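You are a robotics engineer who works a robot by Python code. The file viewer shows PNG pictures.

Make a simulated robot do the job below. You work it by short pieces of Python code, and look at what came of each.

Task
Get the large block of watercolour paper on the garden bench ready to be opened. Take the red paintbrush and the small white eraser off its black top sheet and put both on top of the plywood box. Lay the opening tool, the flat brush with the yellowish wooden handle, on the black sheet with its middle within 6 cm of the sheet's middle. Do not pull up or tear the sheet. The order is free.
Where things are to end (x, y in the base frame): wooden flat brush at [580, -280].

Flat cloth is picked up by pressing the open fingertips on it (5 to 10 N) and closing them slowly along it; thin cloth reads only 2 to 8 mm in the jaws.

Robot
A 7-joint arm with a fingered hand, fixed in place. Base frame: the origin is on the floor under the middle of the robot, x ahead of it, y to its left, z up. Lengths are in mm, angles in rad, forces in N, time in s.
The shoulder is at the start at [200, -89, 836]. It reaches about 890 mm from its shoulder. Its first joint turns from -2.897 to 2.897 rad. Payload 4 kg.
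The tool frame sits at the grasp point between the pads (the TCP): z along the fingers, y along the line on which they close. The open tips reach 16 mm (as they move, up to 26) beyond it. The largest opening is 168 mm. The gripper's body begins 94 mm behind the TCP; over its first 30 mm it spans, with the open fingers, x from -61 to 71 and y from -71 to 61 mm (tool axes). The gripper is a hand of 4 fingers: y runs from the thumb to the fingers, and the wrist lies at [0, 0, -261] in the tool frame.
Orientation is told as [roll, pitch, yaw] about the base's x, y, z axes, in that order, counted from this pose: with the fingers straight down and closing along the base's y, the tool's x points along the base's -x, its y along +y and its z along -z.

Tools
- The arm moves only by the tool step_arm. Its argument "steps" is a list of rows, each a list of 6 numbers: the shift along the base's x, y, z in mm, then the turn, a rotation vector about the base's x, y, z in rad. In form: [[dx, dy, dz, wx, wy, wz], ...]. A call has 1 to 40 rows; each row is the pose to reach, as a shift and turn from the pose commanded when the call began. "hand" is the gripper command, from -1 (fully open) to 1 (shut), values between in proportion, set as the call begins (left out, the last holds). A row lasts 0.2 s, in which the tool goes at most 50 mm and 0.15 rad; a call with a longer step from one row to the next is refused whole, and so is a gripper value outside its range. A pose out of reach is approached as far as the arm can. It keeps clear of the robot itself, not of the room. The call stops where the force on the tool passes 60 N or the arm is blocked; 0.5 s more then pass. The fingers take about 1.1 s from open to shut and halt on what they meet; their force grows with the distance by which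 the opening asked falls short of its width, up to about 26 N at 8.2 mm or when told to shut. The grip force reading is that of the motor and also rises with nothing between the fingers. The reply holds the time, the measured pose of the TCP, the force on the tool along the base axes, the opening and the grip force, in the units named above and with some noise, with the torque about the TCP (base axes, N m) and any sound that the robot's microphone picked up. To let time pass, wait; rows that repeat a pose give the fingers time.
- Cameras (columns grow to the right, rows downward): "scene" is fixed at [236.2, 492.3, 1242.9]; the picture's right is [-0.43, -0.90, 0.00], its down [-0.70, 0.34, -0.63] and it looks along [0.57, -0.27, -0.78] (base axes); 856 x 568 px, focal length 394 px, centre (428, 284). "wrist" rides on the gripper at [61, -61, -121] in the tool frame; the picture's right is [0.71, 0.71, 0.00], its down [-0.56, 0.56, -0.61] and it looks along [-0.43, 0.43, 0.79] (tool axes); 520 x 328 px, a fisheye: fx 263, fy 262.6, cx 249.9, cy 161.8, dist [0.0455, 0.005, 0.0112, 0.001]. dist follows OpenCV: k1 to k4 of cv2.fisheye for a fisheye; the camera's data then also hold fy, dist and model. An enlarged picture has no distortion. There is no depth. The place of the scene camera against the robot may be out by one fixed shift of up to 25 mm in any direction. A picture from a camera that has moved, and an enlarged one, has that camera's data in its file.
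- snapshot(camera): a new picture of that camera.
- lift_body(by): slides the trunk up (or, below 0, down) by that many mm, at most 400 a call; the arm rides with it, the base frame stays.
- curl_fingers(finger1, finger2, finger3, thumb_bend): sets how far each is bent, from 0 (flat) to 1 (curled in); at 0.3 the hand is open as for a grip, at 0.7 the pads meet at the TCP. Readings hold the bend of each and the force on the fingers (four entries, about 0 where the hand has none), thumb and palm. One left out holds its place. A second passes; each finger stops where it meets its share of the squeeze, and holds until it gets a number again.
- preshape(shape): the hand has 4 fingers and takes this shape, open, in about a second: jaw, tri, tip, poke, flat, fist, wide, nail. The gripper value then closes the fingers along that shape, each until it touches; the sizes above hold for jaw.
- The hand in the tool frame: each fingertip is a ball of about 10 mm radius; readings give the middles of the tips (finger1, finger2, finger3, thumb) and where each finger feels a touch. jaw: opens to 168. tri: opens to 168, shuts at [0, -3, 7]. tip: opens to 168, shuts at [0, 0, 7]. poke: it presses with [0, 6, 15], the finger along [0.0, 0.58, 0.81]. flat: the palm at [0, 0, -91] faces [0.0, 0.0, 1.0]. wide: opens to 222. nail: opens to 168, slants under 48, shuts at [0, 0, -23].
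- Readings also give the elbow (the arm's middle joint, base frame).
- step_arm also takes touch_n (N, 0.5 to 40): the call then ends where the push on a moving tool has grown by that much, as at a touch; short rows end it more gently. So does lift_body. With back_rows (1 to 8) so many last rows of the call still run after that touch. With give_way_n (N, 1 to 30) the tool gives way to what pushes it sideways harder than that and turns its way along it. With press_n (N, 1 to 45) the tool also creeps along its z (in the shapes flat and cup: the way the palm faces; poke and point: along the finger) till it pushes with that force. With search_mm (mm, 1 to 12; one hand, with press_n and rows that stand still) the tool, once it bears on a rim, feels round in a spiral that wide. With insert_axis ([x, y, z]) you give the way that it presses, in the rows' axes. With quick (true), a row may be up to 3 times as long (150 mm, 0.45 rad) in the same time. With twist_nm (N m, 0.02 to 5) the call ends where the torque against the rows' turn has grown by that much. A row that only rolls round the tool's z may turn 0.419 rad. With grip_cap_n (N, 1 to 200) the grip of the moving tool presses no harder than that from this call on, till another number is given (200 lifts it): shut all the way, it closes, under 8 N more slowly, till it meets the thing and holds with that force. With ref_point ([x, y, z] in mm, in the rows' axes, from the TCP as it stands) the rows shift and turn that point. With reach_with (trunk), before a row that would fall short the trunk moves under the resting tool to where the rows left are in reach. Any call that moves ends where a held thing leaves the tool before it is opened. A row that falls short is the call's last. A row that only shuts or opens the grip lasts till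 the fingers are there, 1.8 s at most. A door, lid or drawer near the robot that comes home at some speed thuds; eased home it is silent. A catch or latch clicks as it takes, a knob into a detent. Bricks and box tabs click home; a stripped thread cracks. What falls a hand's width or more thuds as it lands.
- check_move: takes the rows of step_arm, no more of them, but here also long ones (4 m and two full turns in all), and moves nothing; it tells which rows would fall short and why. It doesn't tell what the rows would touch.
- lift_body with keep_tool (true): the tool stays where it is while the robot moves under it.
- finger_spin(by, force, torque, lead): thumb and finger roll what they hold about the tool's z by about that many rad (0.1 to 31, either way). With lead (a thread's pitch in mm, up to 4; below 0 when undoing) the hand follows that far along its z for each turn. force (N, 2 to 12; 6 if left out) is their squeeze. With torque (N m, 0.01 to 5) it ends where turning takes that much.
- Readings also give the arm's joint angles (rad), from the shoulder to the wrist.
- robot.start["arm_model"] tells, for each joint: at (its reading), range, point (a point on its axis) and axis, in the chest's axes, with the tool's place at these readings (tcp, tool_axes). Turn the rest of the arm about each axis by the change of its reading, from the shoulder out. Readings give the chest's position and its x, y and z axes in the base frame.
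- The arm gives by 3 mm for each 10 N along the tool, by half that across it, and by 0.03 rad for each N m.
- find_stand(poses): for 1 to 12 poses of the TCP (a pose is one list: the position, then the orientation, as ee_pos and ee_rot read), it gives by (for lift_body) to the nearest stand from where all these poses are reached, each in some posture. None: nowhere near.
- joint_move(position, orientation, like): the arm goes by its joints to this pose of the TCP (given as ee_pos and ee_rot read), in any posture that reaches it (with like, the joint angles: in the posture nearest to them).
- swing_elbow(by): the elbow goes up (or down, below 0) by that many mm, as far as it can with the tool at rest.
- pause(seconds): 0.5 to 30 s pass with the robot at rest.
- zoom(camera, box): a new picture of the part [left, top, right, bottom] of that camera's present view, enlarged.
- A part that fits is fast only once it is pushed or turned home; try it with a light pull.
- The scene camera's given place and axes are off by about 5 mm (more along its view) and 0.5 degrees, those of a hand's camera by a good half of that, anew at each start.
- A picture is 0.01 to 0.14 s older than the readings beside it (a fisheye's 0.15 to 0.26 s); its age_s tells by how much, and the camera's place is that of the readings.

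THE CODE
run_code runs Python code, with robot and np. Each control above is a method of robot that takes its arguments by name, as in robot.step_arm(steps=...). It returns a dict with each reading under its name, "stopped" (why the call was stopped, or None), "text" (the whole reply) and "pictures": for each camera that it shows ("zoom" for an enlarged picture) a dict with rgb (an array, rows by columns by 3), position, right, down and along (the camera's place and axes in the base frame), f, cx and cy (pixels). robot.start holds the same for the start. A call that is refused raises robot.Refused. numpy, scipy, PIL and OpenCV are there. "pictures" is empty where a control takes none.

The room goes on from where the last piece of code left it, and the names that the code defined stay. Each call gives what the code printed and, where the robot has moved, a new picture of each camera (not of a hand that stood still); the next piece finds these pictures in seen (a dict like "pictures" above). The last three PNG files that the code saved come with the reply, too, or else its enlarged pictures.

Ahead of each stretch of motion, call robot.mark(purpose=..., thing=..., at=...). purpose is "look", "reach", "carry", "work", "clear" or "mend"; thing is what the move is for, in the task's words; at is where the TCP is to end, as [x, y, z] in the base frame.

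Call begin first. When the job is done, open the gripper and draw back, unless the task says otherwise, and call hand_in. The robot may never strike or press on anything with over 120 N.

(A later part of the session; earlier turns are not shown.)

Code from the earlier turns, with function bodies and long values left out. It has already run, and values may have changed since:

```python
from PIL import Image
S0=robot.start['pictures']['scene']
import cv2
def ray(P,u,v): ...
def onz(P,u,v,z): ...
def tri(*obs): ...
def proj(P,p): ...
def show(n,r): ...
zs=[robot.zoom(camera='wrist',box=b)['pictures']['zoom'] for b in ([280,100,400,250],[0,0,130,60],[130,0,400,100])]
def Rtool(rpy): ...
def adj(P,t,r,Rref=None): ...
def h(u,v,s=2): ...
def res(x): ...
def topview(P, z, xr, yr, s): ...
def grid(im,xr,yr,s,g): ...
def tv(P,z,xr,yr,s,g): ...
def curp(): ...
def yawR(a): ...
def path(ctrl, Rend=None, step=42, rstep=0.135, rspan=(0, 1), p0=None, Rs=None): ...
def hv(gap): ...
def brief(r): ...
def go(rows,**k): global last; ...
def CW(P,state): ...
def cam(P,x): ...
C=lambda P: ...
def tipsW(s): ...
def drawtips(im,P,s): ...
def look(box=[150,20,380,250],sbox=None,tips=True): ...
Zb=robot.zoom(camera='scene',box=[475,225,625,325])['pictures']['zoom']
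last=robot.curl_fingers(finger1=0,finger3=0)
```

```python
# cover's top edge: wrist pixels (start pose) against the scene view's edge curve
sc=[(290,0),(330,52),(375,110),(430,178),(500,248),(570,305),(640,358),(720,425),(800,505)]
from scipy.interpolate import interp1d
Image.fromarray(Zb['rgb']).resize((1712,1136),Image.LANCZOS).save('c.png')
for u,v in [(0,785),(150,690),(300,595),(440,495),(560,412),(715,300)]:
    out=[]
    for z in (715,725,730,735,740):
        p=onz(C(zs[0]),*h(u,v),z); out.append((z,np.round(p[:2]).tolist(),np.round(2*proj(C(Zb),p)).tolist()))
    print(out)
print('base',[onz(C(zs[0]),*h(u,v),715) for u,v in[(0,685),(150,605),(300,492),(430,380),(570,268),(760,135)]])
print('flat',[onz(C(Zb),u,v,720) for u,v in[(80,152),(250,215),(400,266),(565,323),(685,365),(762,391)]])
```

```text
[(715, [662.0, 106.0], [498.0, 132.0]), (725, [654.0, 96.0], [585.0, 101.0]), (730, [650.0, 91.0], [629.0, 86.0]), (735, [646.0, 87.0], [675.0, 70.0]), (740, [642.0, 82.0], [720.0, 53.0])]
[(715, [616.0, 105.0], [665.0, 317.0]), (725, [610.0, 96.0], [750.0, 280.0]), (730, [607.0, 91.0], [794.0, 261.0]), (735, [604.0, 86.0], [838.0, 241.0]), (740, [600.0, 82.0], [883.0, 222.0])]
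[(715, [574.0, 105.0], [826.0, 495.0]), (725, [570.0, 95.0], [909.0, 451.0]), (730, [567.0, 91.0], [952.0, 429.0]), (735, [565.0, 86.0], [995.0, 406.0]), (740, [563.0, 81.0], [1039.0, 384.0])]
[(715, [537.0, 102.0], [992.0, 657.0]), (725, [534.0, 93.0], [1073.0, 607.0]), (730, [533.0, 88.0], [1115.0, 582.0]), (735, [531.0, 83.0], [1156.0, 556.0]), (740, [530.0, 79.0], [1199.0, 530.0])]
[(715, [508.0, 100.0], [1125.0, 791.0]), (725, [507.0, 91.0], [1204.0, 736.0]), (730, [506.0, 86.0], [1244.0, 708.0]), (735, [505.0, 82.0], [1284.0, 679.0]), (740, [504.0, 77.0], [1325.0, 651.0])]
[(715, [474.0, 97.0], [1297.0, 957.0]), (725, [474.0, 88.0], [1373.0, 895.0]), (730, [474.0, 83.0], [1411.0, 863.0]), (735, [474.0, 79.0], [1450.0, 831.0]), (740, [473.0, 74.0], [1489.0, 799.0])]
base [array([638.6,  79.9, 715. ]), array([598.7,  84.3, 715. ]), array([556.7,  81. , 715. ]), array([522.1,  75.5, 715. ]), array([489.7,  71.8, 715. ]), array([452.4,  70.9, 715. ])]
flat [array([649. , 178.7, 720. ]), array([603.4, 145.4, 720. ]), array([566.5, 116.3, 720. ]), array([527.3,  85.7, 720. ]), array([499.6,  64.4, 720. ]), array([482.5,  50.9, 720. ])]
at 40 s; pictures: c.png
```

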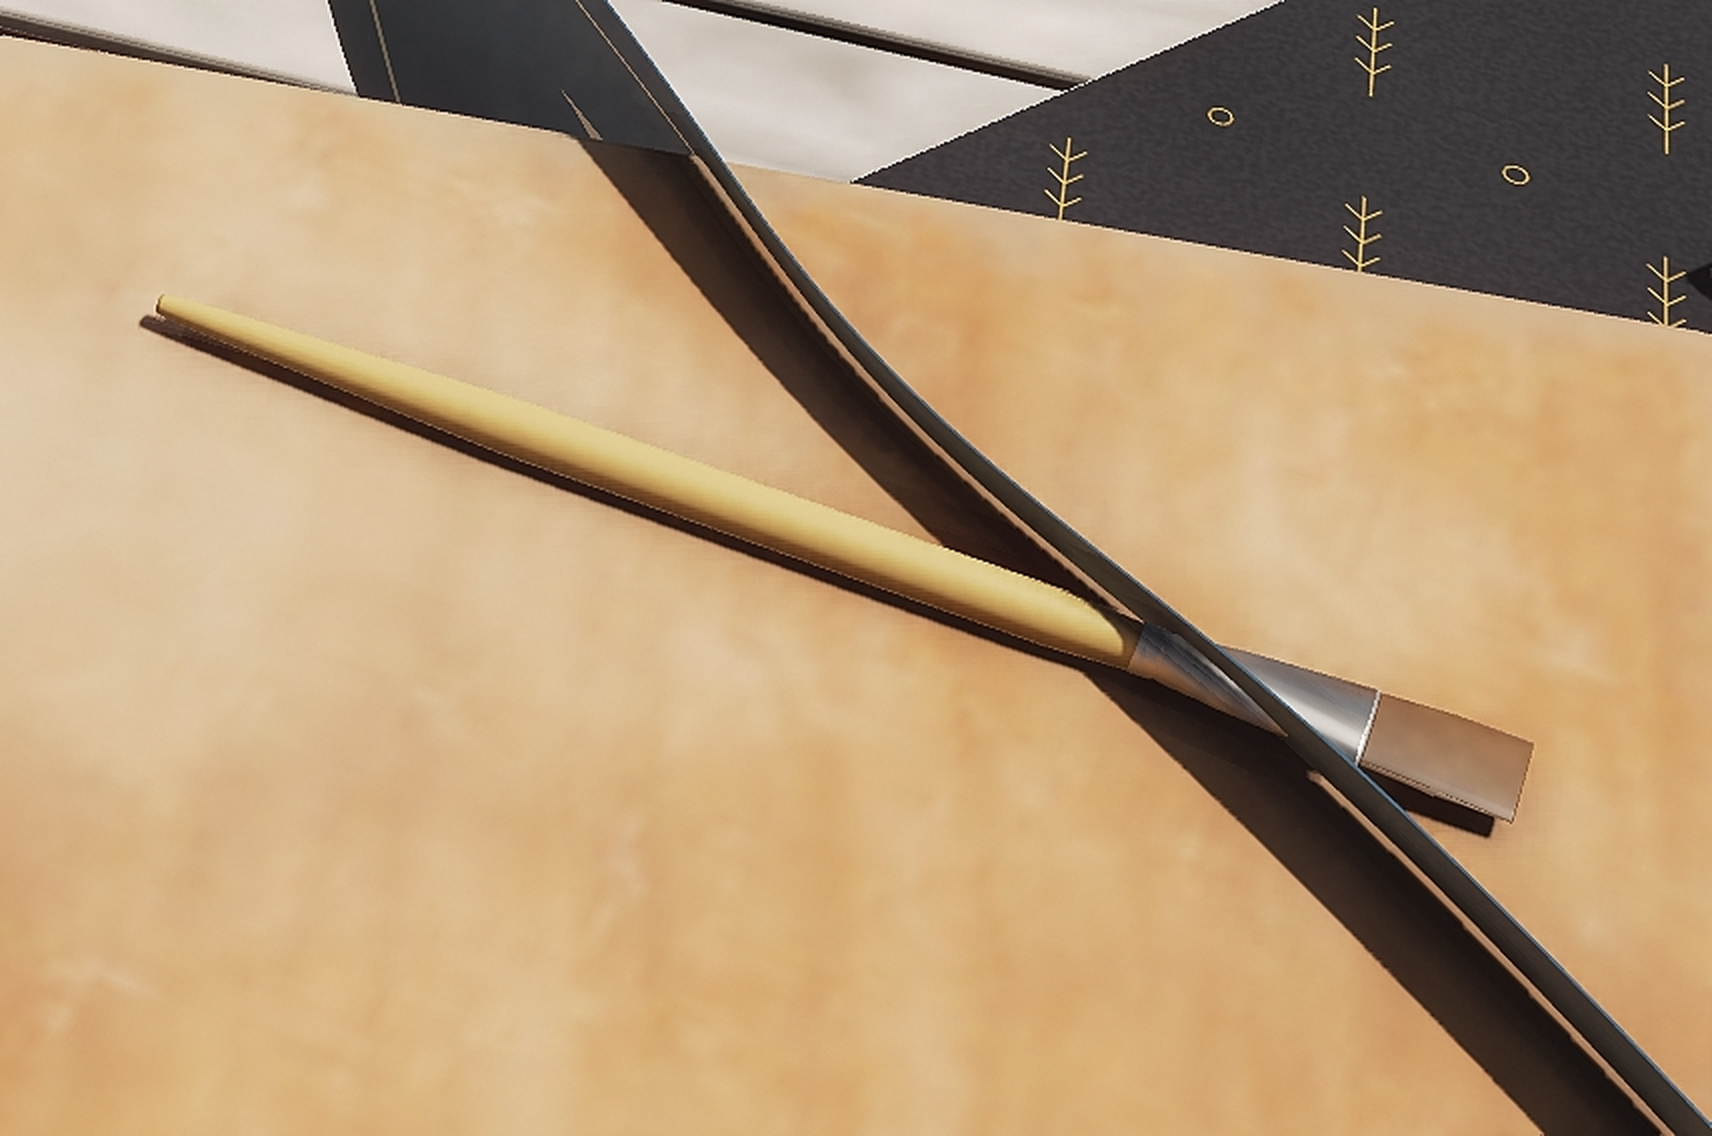

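```python
robot.mark(purpose='clear',thing='red paintbrush',at=[462,206,745])
go([[0,0,0,0,0,0],[0,0,0.5,0,0,0],[0,0,1.5,0,0,0],[0,0,3,0,0,0],[0,0,6,0,0,0],[0,0,14,0,0,0],[0,0,28,0,0,0]],hand=hv(22),grip_cap_n=200)
print(tipsW(last))
P9,Q9=look(box=[120,0,440,280])
```

```text
stopped None; time_s 42.6; ee_pos [461.8, 207.9, 733.4]; ee_rot [0.003, 0.002, -2.355]; ft_force [0.2, 0.1, 0.1]; moment [-0.05, -0.01, -0.01]; finger_gap 21.5; grasp_force 0.1; bend [0.05, 0.72, 0.05, 0.49]; finger forces [0.1, 0.0, 0.1, 0.0, 0.1, 0.0]; fingertips [[123.8, 0.3, -12.1], [0.0, 19.6, -22.7], [-123.4, 0.6, -12.8], [1.0, -20.3, -23.4]]; joint angles [-0.433, -0.07, 0.093, 2.274, 0.003, 0.771, 1.285]; elbow [261.0, 100.3, 1177.4]; chest position [-0.2, 0.2, 916.5]; 
  >> ["joints allow a turn about the tool's z of: [1.92, -4.538]"]
[array([549.4, 295.3, 745.7]), array([475.6, 194.1, 756.2]), array([375. , 120.1, 746. ]), array([448.1, 223. , 756.7])]
at 43 s; pictures: scene, wrist, a.png, b.png
```

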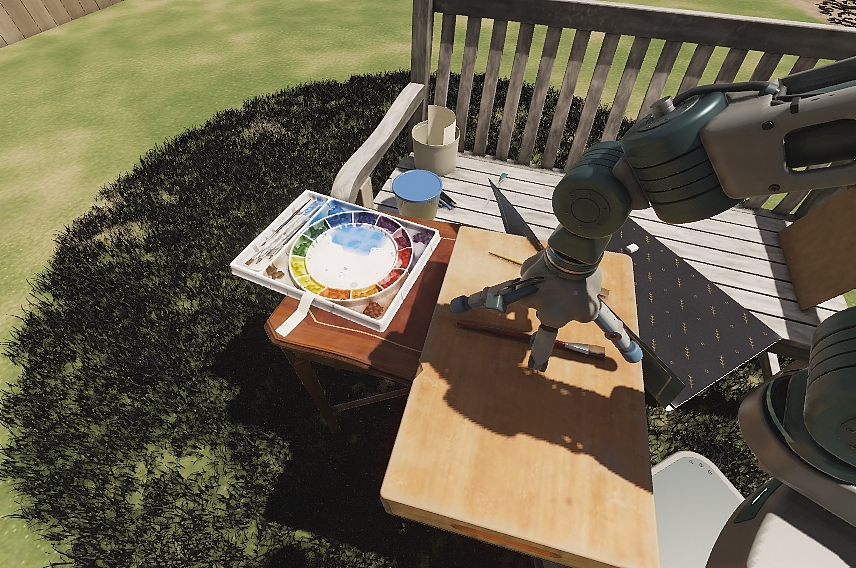

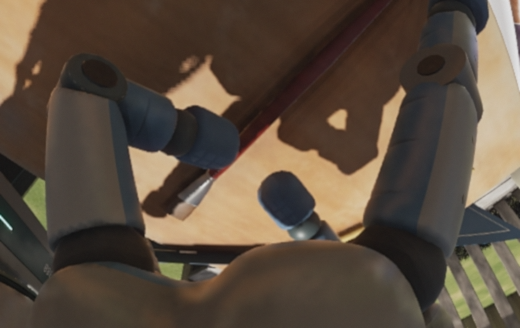

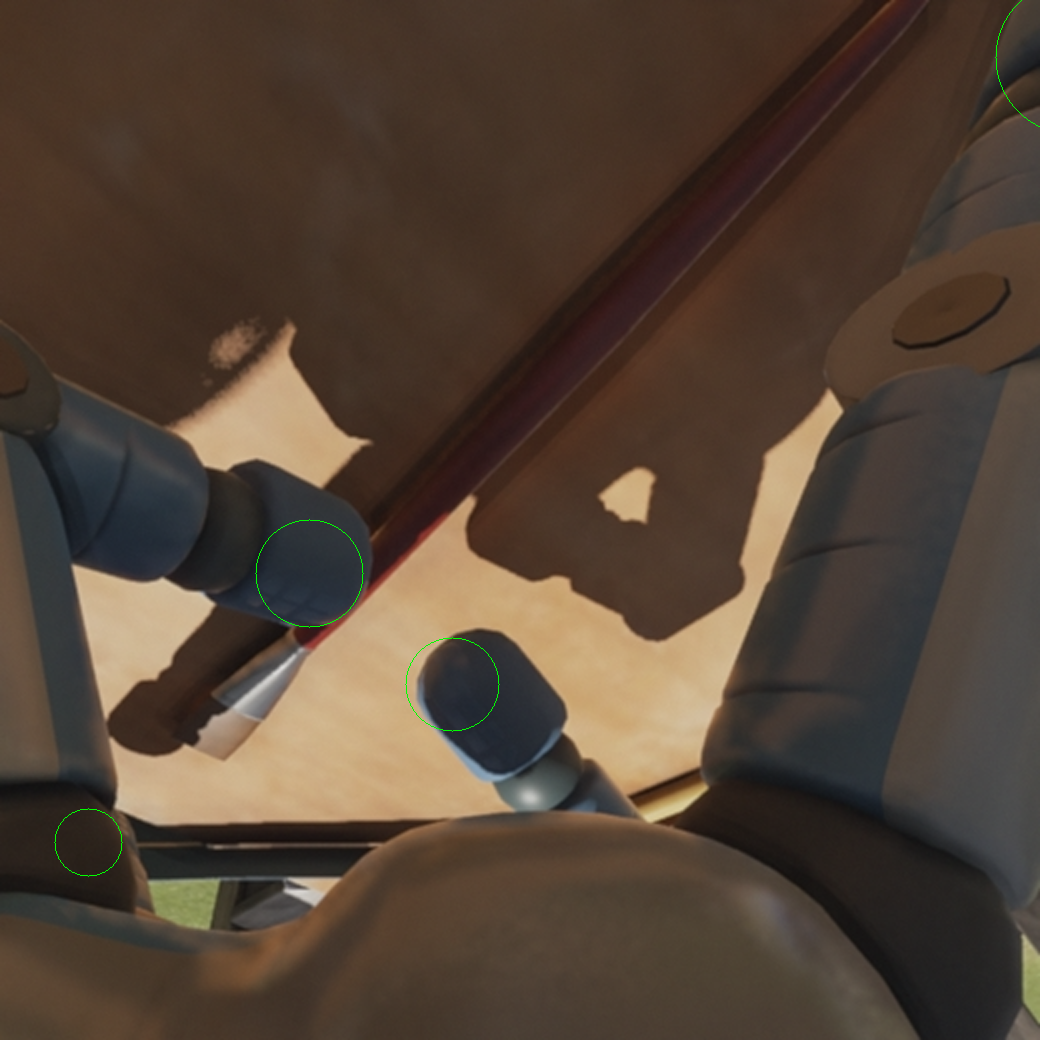

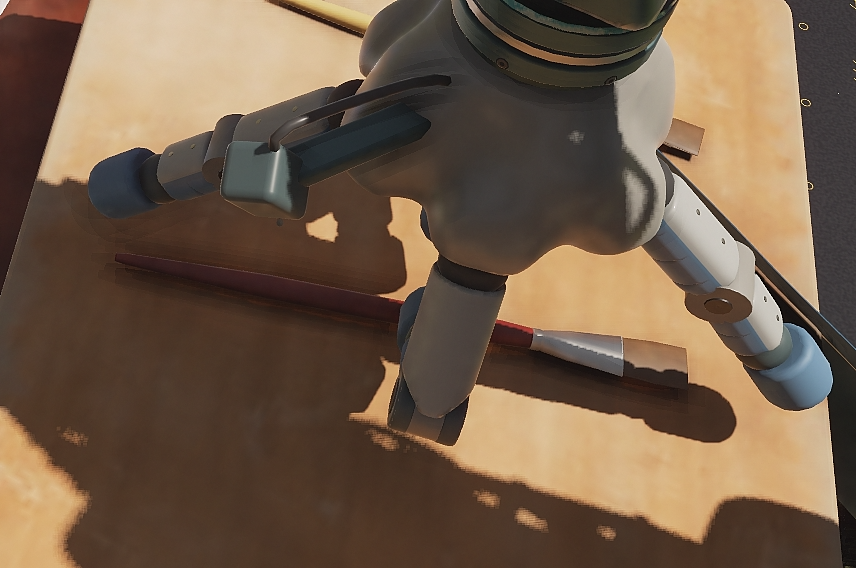

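```python
robot.mark(purpose='reach',thing='wooden flat brush',at=[581,127.5,704])
yg=np.deg2rad(-132)
rows=path([[475,199,762],[575,131,770],[581,127.5,726]],yawR(yg),step=36)
go(rows)
print(tipsW(last))
P10,Q10=look(box=[120,0,440,280])
Image.fromarray(tv(C(P10),720,(470,680),(30,220),4,10)).save('c.png')
```

```text
stopped None; time_s 44.2; ee_pos [582.0, 125.0, 726.0]; ee_rot [-0.001, -0.004, -2.306]; ft_force [-0.7, -0.6, -0.4]; moment [0.0, -0.02, 0.0]; finger_gap 21.3; grasp_force 0.1; bend [0.05, 0.72, 0.05, 0.49]; finger forces [0.1, 0.1, 0.0, 0.0, 0.0, 0.0]; fingertips [[123.8, 0.3, -12.1], [0.0, 19.6, -22.7], [-123.4, 0.6, -12.8], [1.0, -20.3, -23.4]]; joint angles [-0.223, -0.019, 0.382, 1.899, 0.003, 0.864, 0.974]; elbow [349.9, 65.6, 1146.3]; chest position [-0.3, 0.1, 916.6]; 
  >> ["joints allow a turn about the tool's z of: [2.094, -4.189]"]
[array([665.3, 216.6, 737.6]), array([596.6, 111.9, 748.7]), array([499.7,  33.1, 739.3]), array([567.7, 139.4, 749.4])]
at 44 s; pictures: scene, wrist, a.png, b.png, c.png
```

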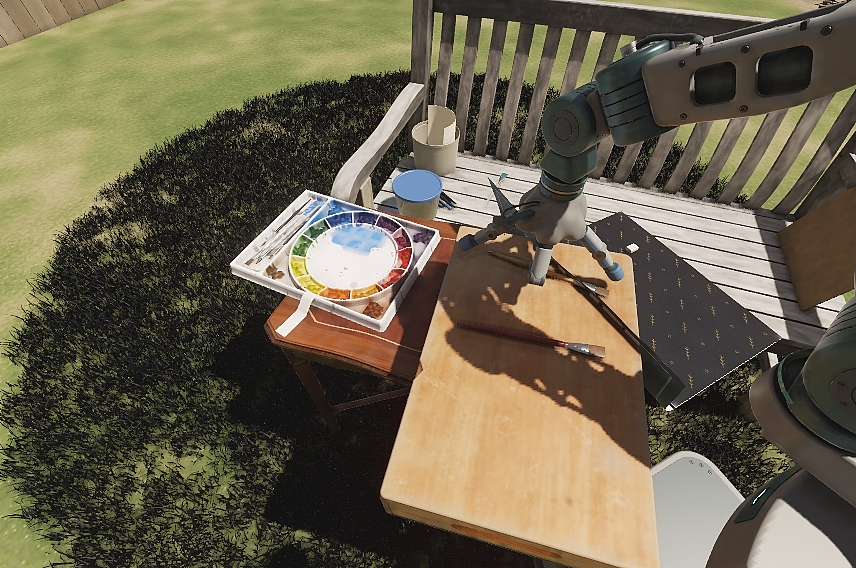

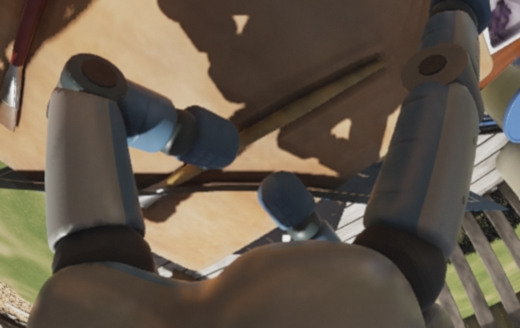

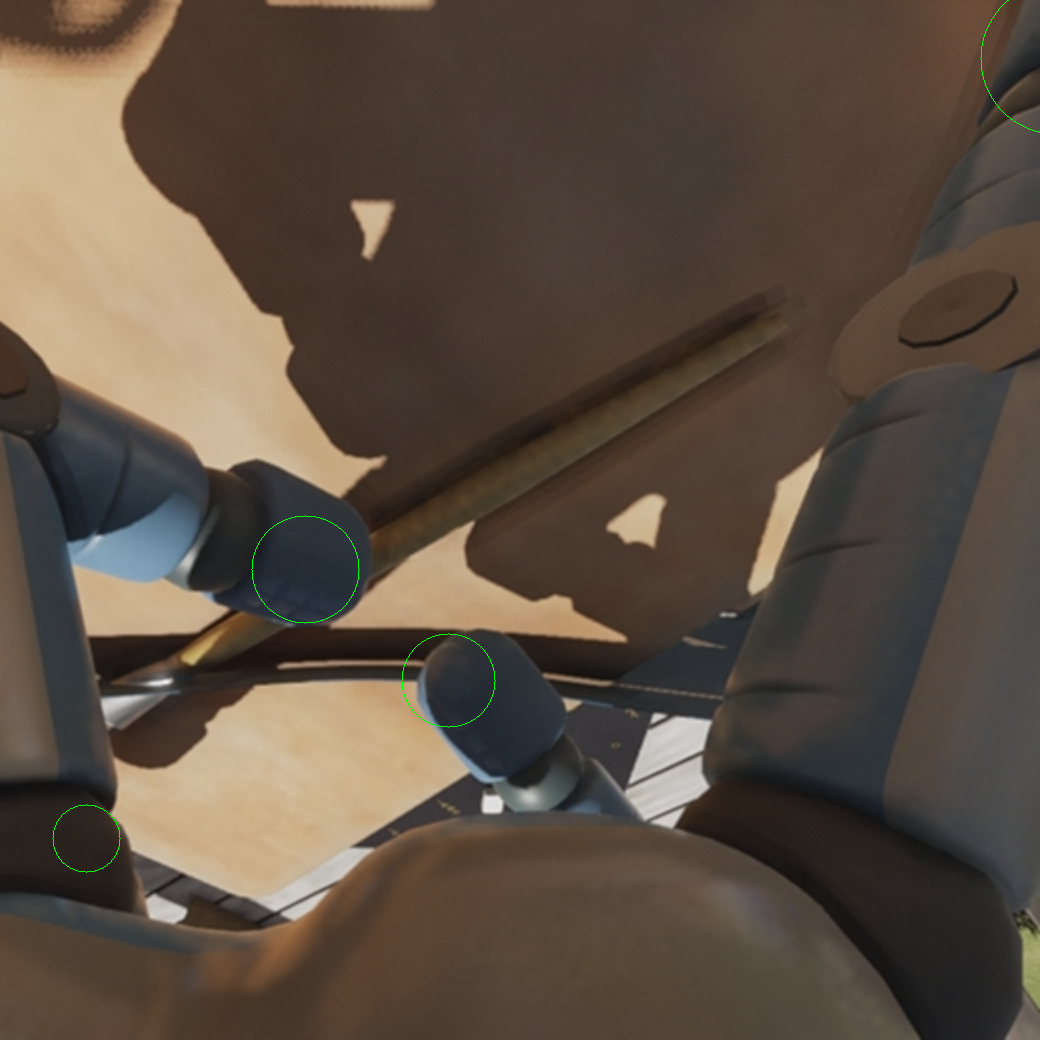

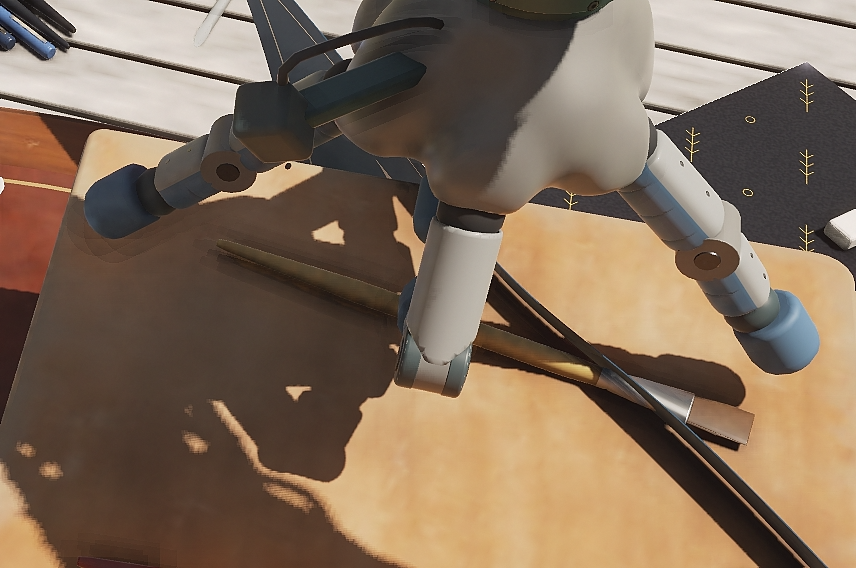

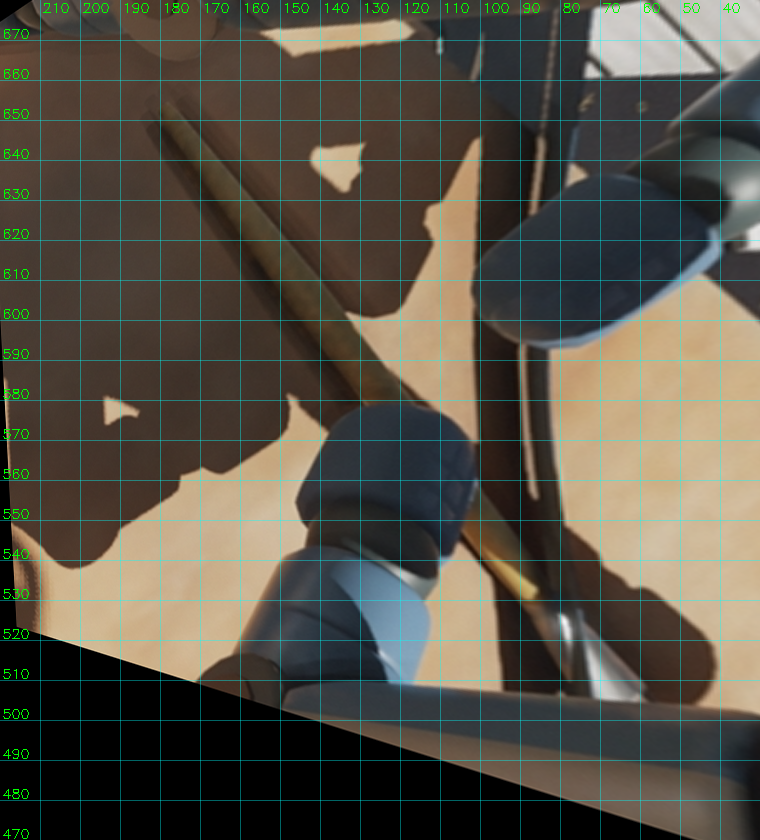

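```python
rows=[[0,1,-5,0,0,0],[0,1.5,-10,0,0,0]]+[[0,1.5,-z,0,0,0] for z in(13,15,17,19,21,23,24.5,26)]
go(rows,touch_n=9)
print(tipsW(last))
P11,Q11=look(box=[120,0,440,280])
```

```text
stopped stopped in row 10: the force on the tool changed by as much as was asked; the commanded pose now lies on the row's line, as far along as the tool got; time_s 46.7; ee_pos [581.6, 126.6, 707.4]; ee_rot [0.004, -0.001, -2.307]; ft_force [0.3, -0.9, 3.4]; moment [0.0, 0.02, -0.06]; finger_gap 21.3; grasp_force 0.0; bend [0.0, 0.72, 0.02, 0.49]; finger forces [1.7, 0.0, 2.0, 0.0, 0.0, 0.0]; fingertips [[125.3, 0.3, -14.5], [0.0, 19.6, -22.7], [-124.6, -0.2, -13.4], [1.0, -20.3, -23.4]]; joint angles [-0.227, -0.019, 0.419, 1.916, 0.005, 0.806, 0.979]; elbow [358.2, 71.5, 1139.9]; chest position [-0.5, 0.0, 916.5]; 
  >> ['touch: [[125.7, 0.2, -6.5], -, [-125.9, 0.3, -5.7], -]', "joints allow a turn about the tool's z of: [2.094, -4.189]", "stopped in row 10: the force on the tool changed by as much as was asked; the commanded pose now lies on the row's line, as far along as the tool got"]
[array([665.9, 219.3, 721.8]), array([596.1, 113.5, 730.2]), array([497.8,  34.4, 720.9]), array([567.2, 141.1, 730.7])]
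at 47 s; pictures: scene, wrist, a.png, b.png
```

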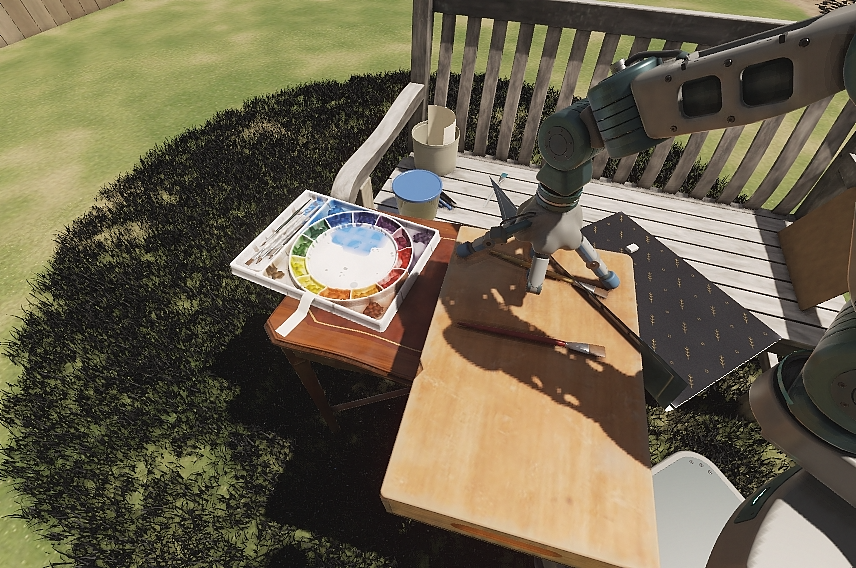

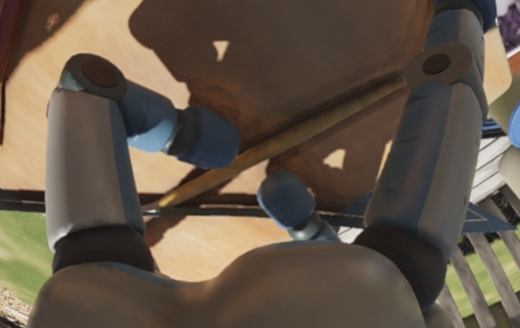

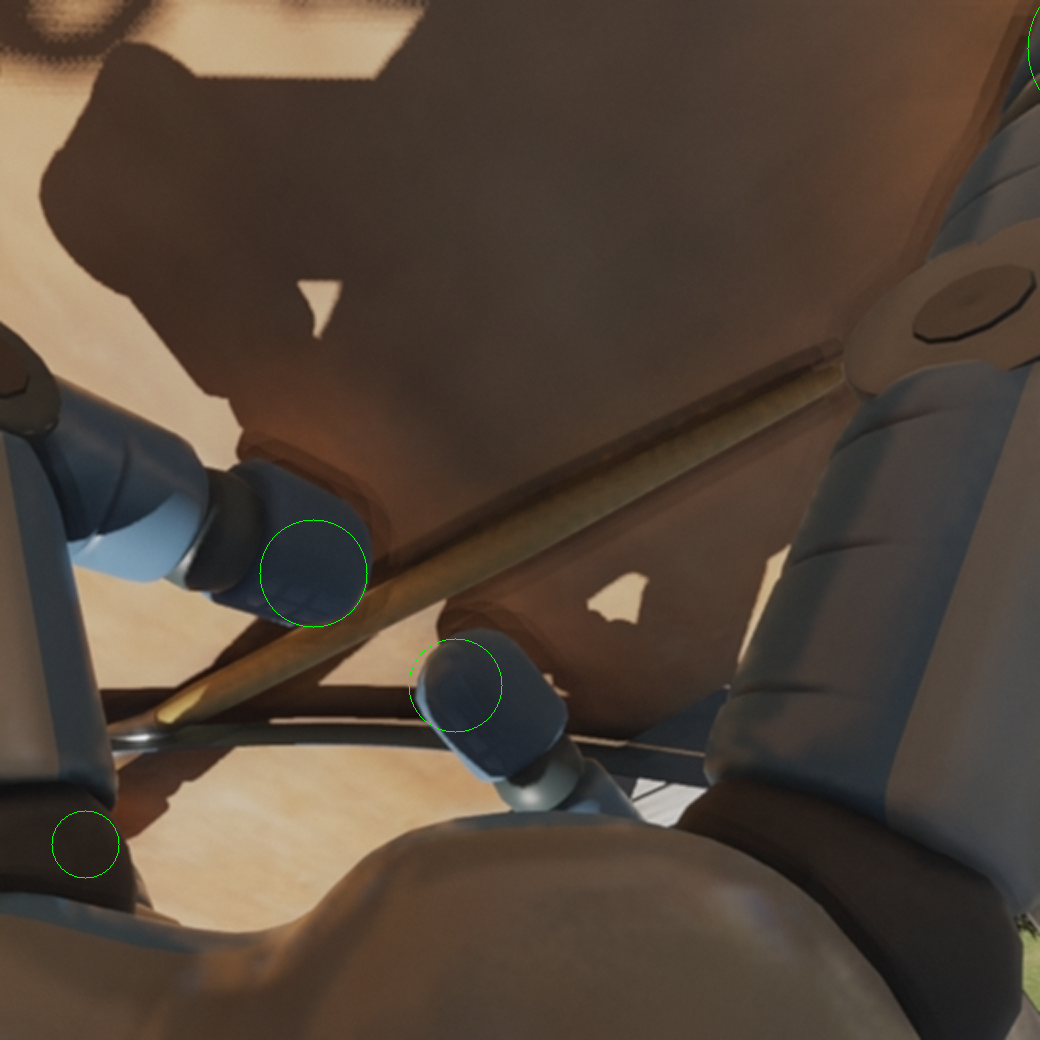

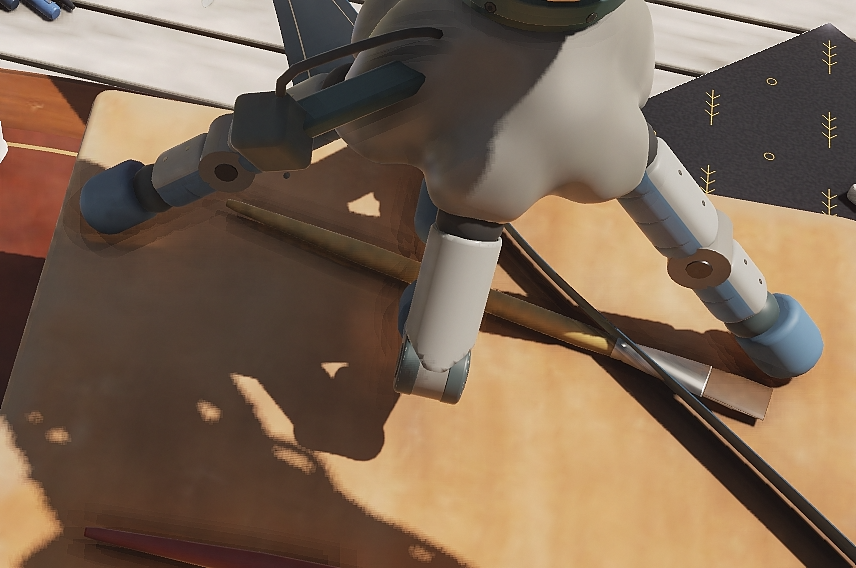

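```python
go([[0,0,0,0,0,0]]*7,press_n=12)
print(tipsW(last))
```

```text
stopped None; time_s 48.6; ee_pos [582.0, 127.6, 705.2]; ee_rot [0.006, 0.001, -2.302]; ft_force [1.4, 0.5, 12.1]; moment [-0.04, 0.07, 0.04]; finger_gap 21.3; grasp_force 0.1; bend [0.0, 0.72, 0.01, 0.49]; finger forces [5.8, 0.1, 6.3, 0.0, 0.1, 0.0]; fingertips [[125.5, -1.0, -15.1], [0.0, 19.6, -22.7], [-126.2, 0.4, -15.1], [1.0, -20.3, -23.4]]; joint angles [-0.229, -0.019, 0.422, 1.922, 0.005, 0.794, 0.977]; elbow [357.8, 73.1, 1138.3]; chest position [-0.8, 0.0, 916.6]; 
  >> ['mean force: [1.66, 0.27, 9.54]', 'touch: [[126.1, 0.4, -7.5], -, [-126.3, 0.4, -8.4], -]', "joints allow a turn about the tool's z of: [2.094, -4.189]"]
[array([665. , 221.7, 720.4]), array([596.5, 114.6, 728. ]), array([497.9,  33.4, 720.2]), array([567.4, 142. , 728.5])]
at 49 s; pictures: scene, wrist
```

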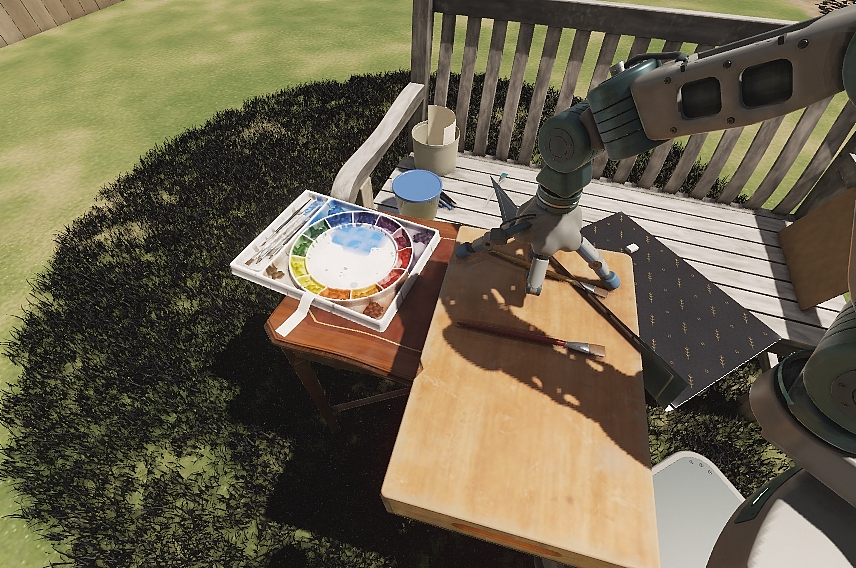

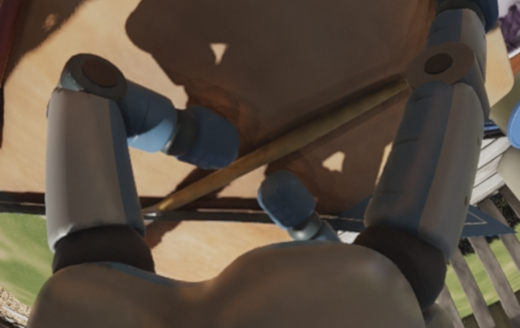

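```python
go([[0,0,0,0,0,0]]*4,hand=1,grip_cap_n=5,press_n=14)
print(tipsW(last))
P12,Q12=look(box=[120,0,440,280])
```

```text
stopped None; time_s 50.5; ee_pos [581.3, 128.3, 704.9]; ee_rot [0.004, 0.003, -2.304]; ft_force [0.8, -0.3, 14.2]; moment [0.03, 0.0, 0.04]; finger_gap 1.4; grasp_force 5.1; bend [0.0, 0.77, 0.0, 0.58]; finger forces [7.3, 4.1, 7.4, 0.1, 4.7, 0.1]; fingertips [[127.4, 0.1, -15.3], [-0.1, 10.8, -22.5], [-126.5, -0.4, -15.6], [-0.3, -10.5, -22.9]]; joint angles [-0.229, -0.019, 0.426, 1.922, 0.003, 0.791, 0.977]; elbow [357.8, 73.1, 1138.3]; chest position [-1.3, -0.7, 916.6]; 
  >> ['mean force: [1.15, -0.4, 13.71]', 'touch: [[126.0, 0.4, -7.8], [5.8, 5.6, -14.9], [-126.7, -0.2, -9.2], [-4.6, -3.6, -14.8]]', "joints allow a turn about the tool's z of: [2.094, -4.189]"]
[array([666.6, 222.9, 720.6]), array([589.1, 121. , 727.4]), array([496.3,  34.6, 720.1]), array([573.2, 135.1, 727.8])]
at 50 s; pictures: scene, wrist, a.png, b.png
```

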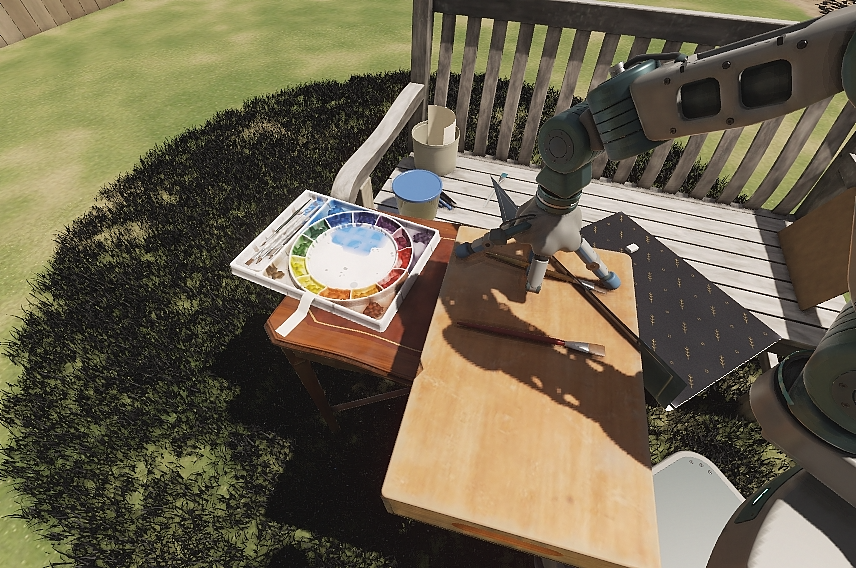

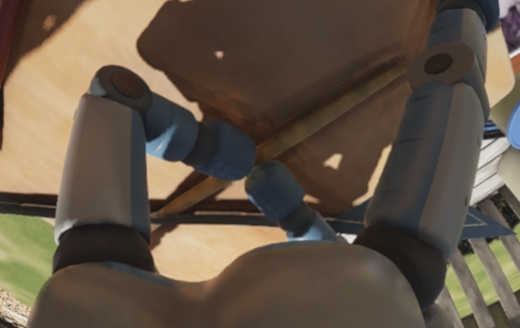

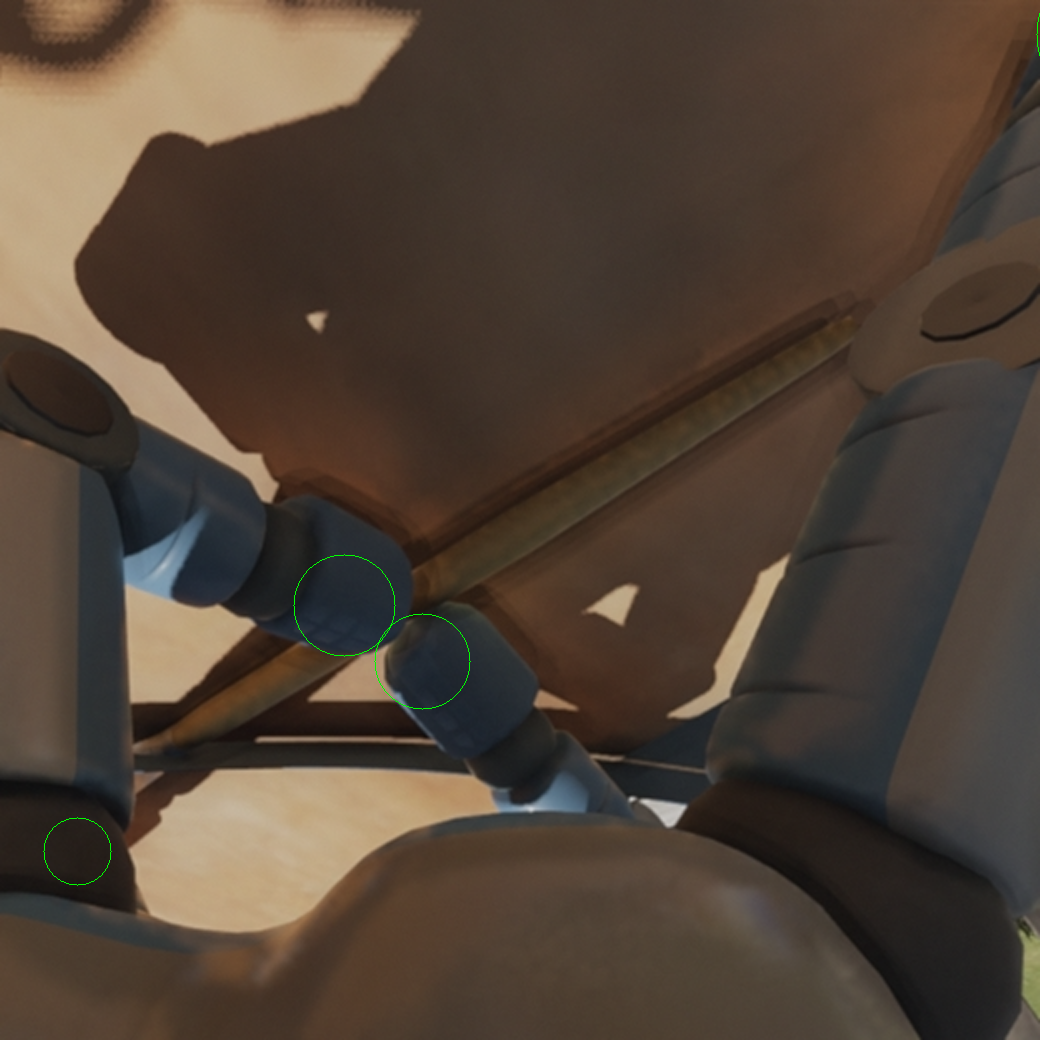

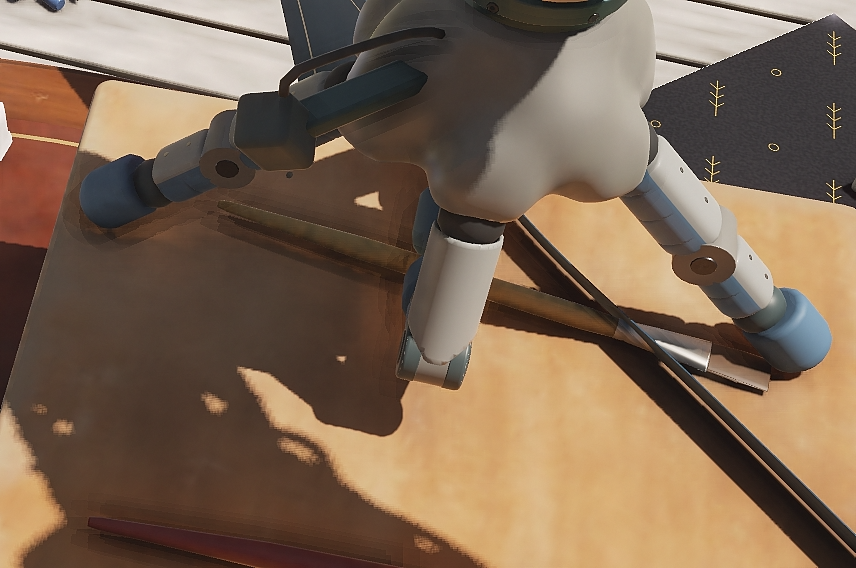

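```python
robot.mark(purpose='carry',thing='wooden flat brush',at=[592,-266,425])
last=robot.curl_fingers(finger1=0,finger3=0);brief(last)
go([[0,0,z,0,0,0] for z in(4,9,16,24,32,40)])
print(tipsW(last))
P13,Q13=look(box=[120,0,440,280])
```

```text
stopped None; time_s 51.5; ee_pos [581.1, 127.9, 700.7]; ee_rot [0.002, 0.001, -2.306]; ft_force [1.4, 0.2, 7.1]; moment [-0.05, 0.0, -0.02]; finger_gap 116.2; grasp_force 6.5; bend [0.0, 0.77, 0.0, 0.58]; finger forces [0.8, 6.1, 0.9, 0.0, 5.5, 0.0]; fingertips [[130.5, 0.6, -19.4], [-0.1, 10.6, -24.4], [-131.0, 0.1, -20.4], [0.0, -9.8, -24.1]]; joint angles [-0.229, -0.019, 0.429, 1.925, 0.003, 0.782, 0.979]; elbow [359.5, 72.8, 1138.6]; chest position [-0.9, -0.6, 916.5]; 
  >> ['mean force: [0.85, -0.07, 9.92]', 'touch: [[130.4, -0.4, -11.0], [3.5, 5.3, -15.7], [-130.1, -0.1, -11.6], [-4.4, -3.3, -15.5]]']
stopped None; time_s 53.1; ee_pos [579.9, 126.2, 739.3]; ee_rot [0.002, 0.0, -2.305]; ft_force [-0.3, -0.5, 0.2]; moment [0.01, 0.01, -0.04]; finger_gap 117.0; grasp_force 1.4; bend [0.0, 0.77, 0.0, 0.58]; finger forces [0.0, 1.1, 0.0, 0.0, 1.1, 0.0]; fingertips [[132.3, -0.1, -21.1], [-0.1, 10.6, -24.4], [-131.0, 0.1, -20.4], [0.3, -9.5, -23.7]]; joint angles [-0.229, -0.017, 0.347, 1.897, 0.005, 0.897, 0.977]; elbow [340.0, 70.6, 1147.1]; chest position [-0.2, 0.3, 915.6]; 
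  >> ['touch: [-, [1.8, 4.1, -14.2], -, [-2.4, -3.8, -14.5]]', "joints allow a turn about the tool's z of: [2.094, -4.189]"]
[array([668.4, 224.5, 760.4]), array([587.7, 119.1, 763.7]), array([492.2,  28.9, 759.7]), array([573. , 132.8, 763. ])]
at 53 s; pictures: scene, wrist, a.png, b.png
```

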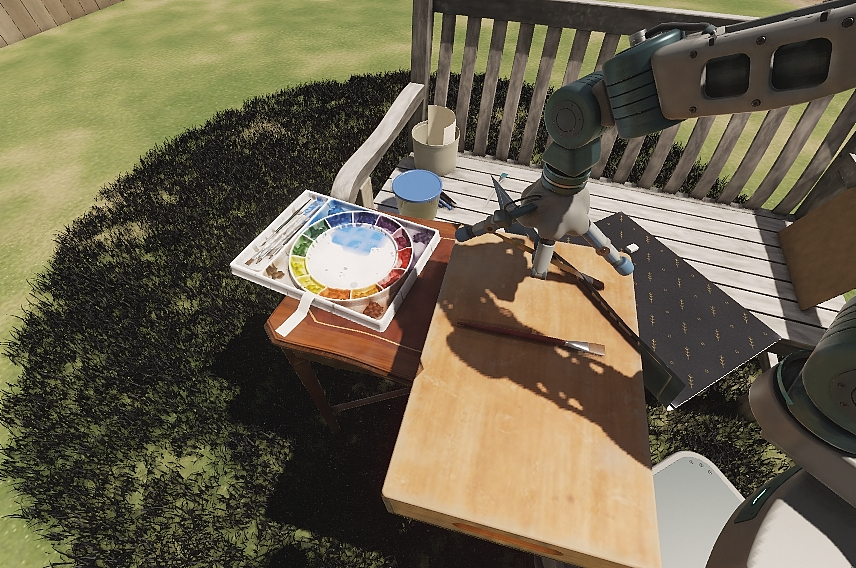

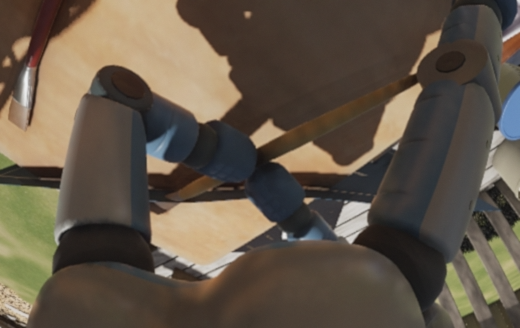

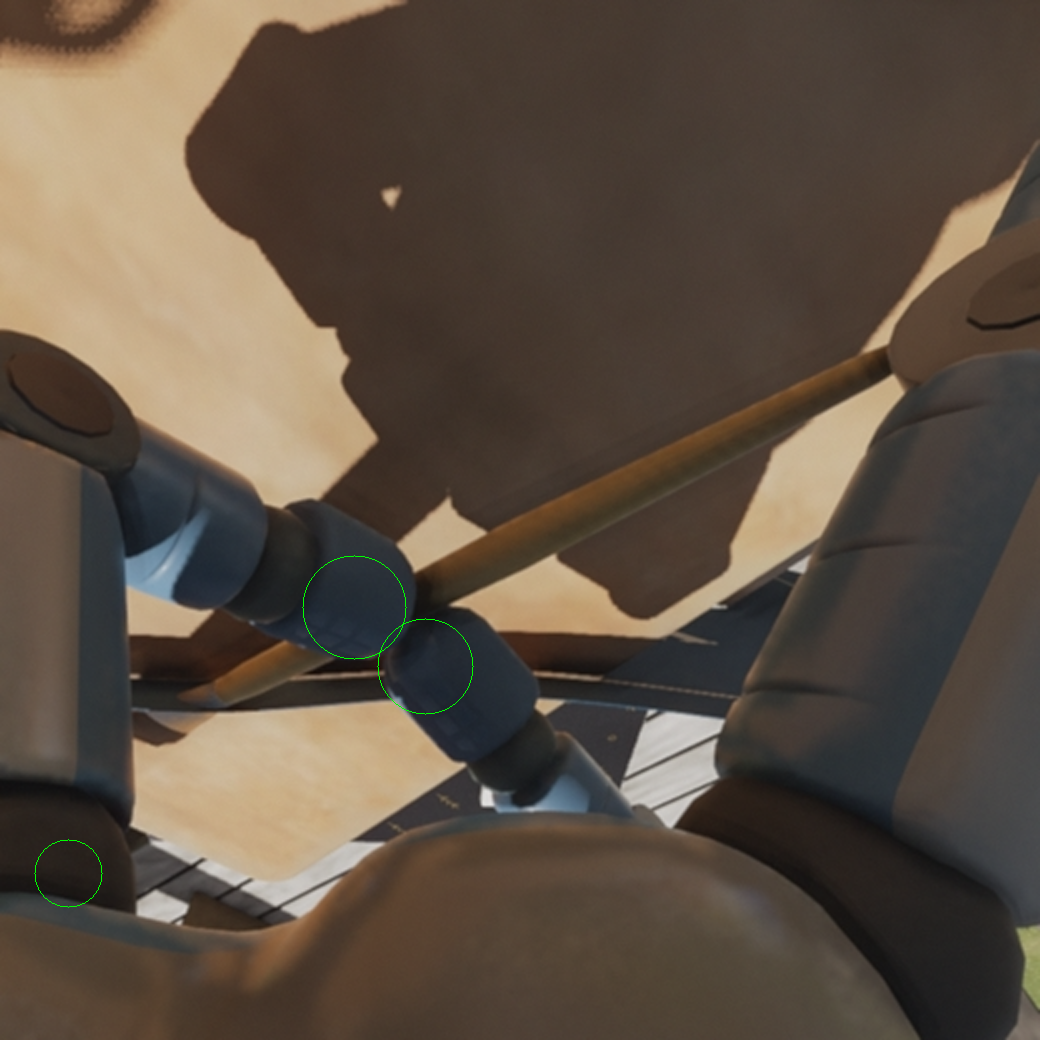

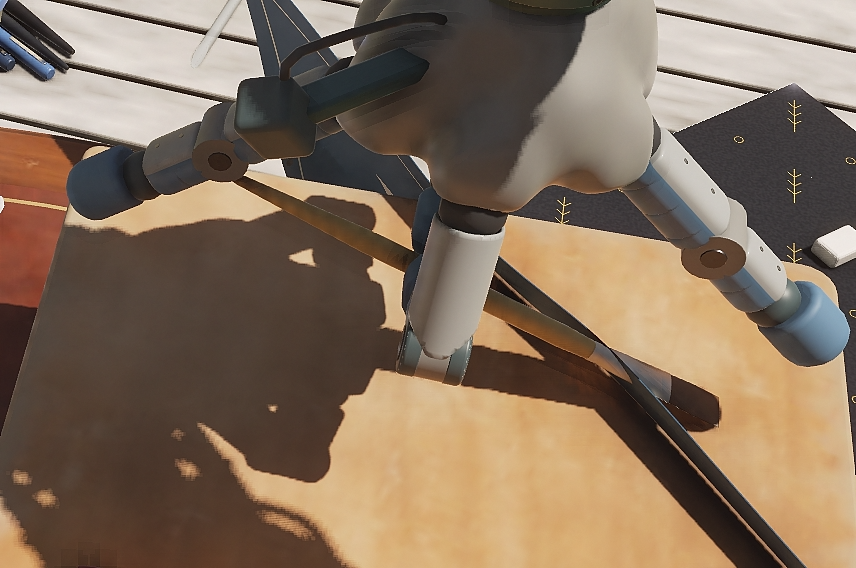

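```python
S1=seen['scene']
g=lambda i:cv2.cvtColor(i,cv2.COLOR_RGB2GRAY)
a=topview(C(S0),714,(100,800),(-100,560),1.5);b=topview(C(S1),714,(100,800),(-100,560),1.5)
Image.fromarray(np.dstack([g(a),g(b),g(b)])).save('c.png')
robot.mark(purpose='mend',thing='wooden flat brush',at=[580,126,702])
go([[0,0,-z,0,0,0] for z in(6,13,20,26,31,34,36,37.5)],touch_n=4)
print(tipsW(last))
P13,Q13=look(box=[120,0,440,280])
```

```text
stopped stopped in row 6: the held thing left the tool; the commanded pose is now the measured one; time_s 55.0; ee_pos [581.6, 127.3, 710.8]; ee_rot [0.001, 0.0, -2.305]; ft_force [0.2, 0.7, -0.7]; moment [0.02, 0.03, 0.0]; finger_gap 117.0; grasp_force 0.1; bend [0.0, 0.78, 0.0, 0.58]; finger forces [0.0, 0.0, 0.1, 0.0, 0.0, 0.1]; fingertips [[132.3, -0.1, -21.1], [0.2, 9.8, -24.8], [-131.0, 0.1, -20.4], [0.3, -9.5, -23.7]]; joint angles [-0.229, -0.017, 0.408, 1.92, 0.005, 0.813, 0.977]; elbow [357.9, 73.5, 1139.2]; chest position [-0.3, 0.3, 915.6]; 
  >> ["joints allow a turn about the tool's z of: [2.094, -4.189]", 'stopped in row 6: the held thing left the tool; the commanded pose is now the measured one']
[array([670.2, 225.6, 731.9]), array([589. , 120.9, 735.6]), array([493.9,  30. , 731.2]), array([574.7, 133.9, 734.5])]
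at 55 s; pictures: scene, wrist, c.png, a.png, b.png
```

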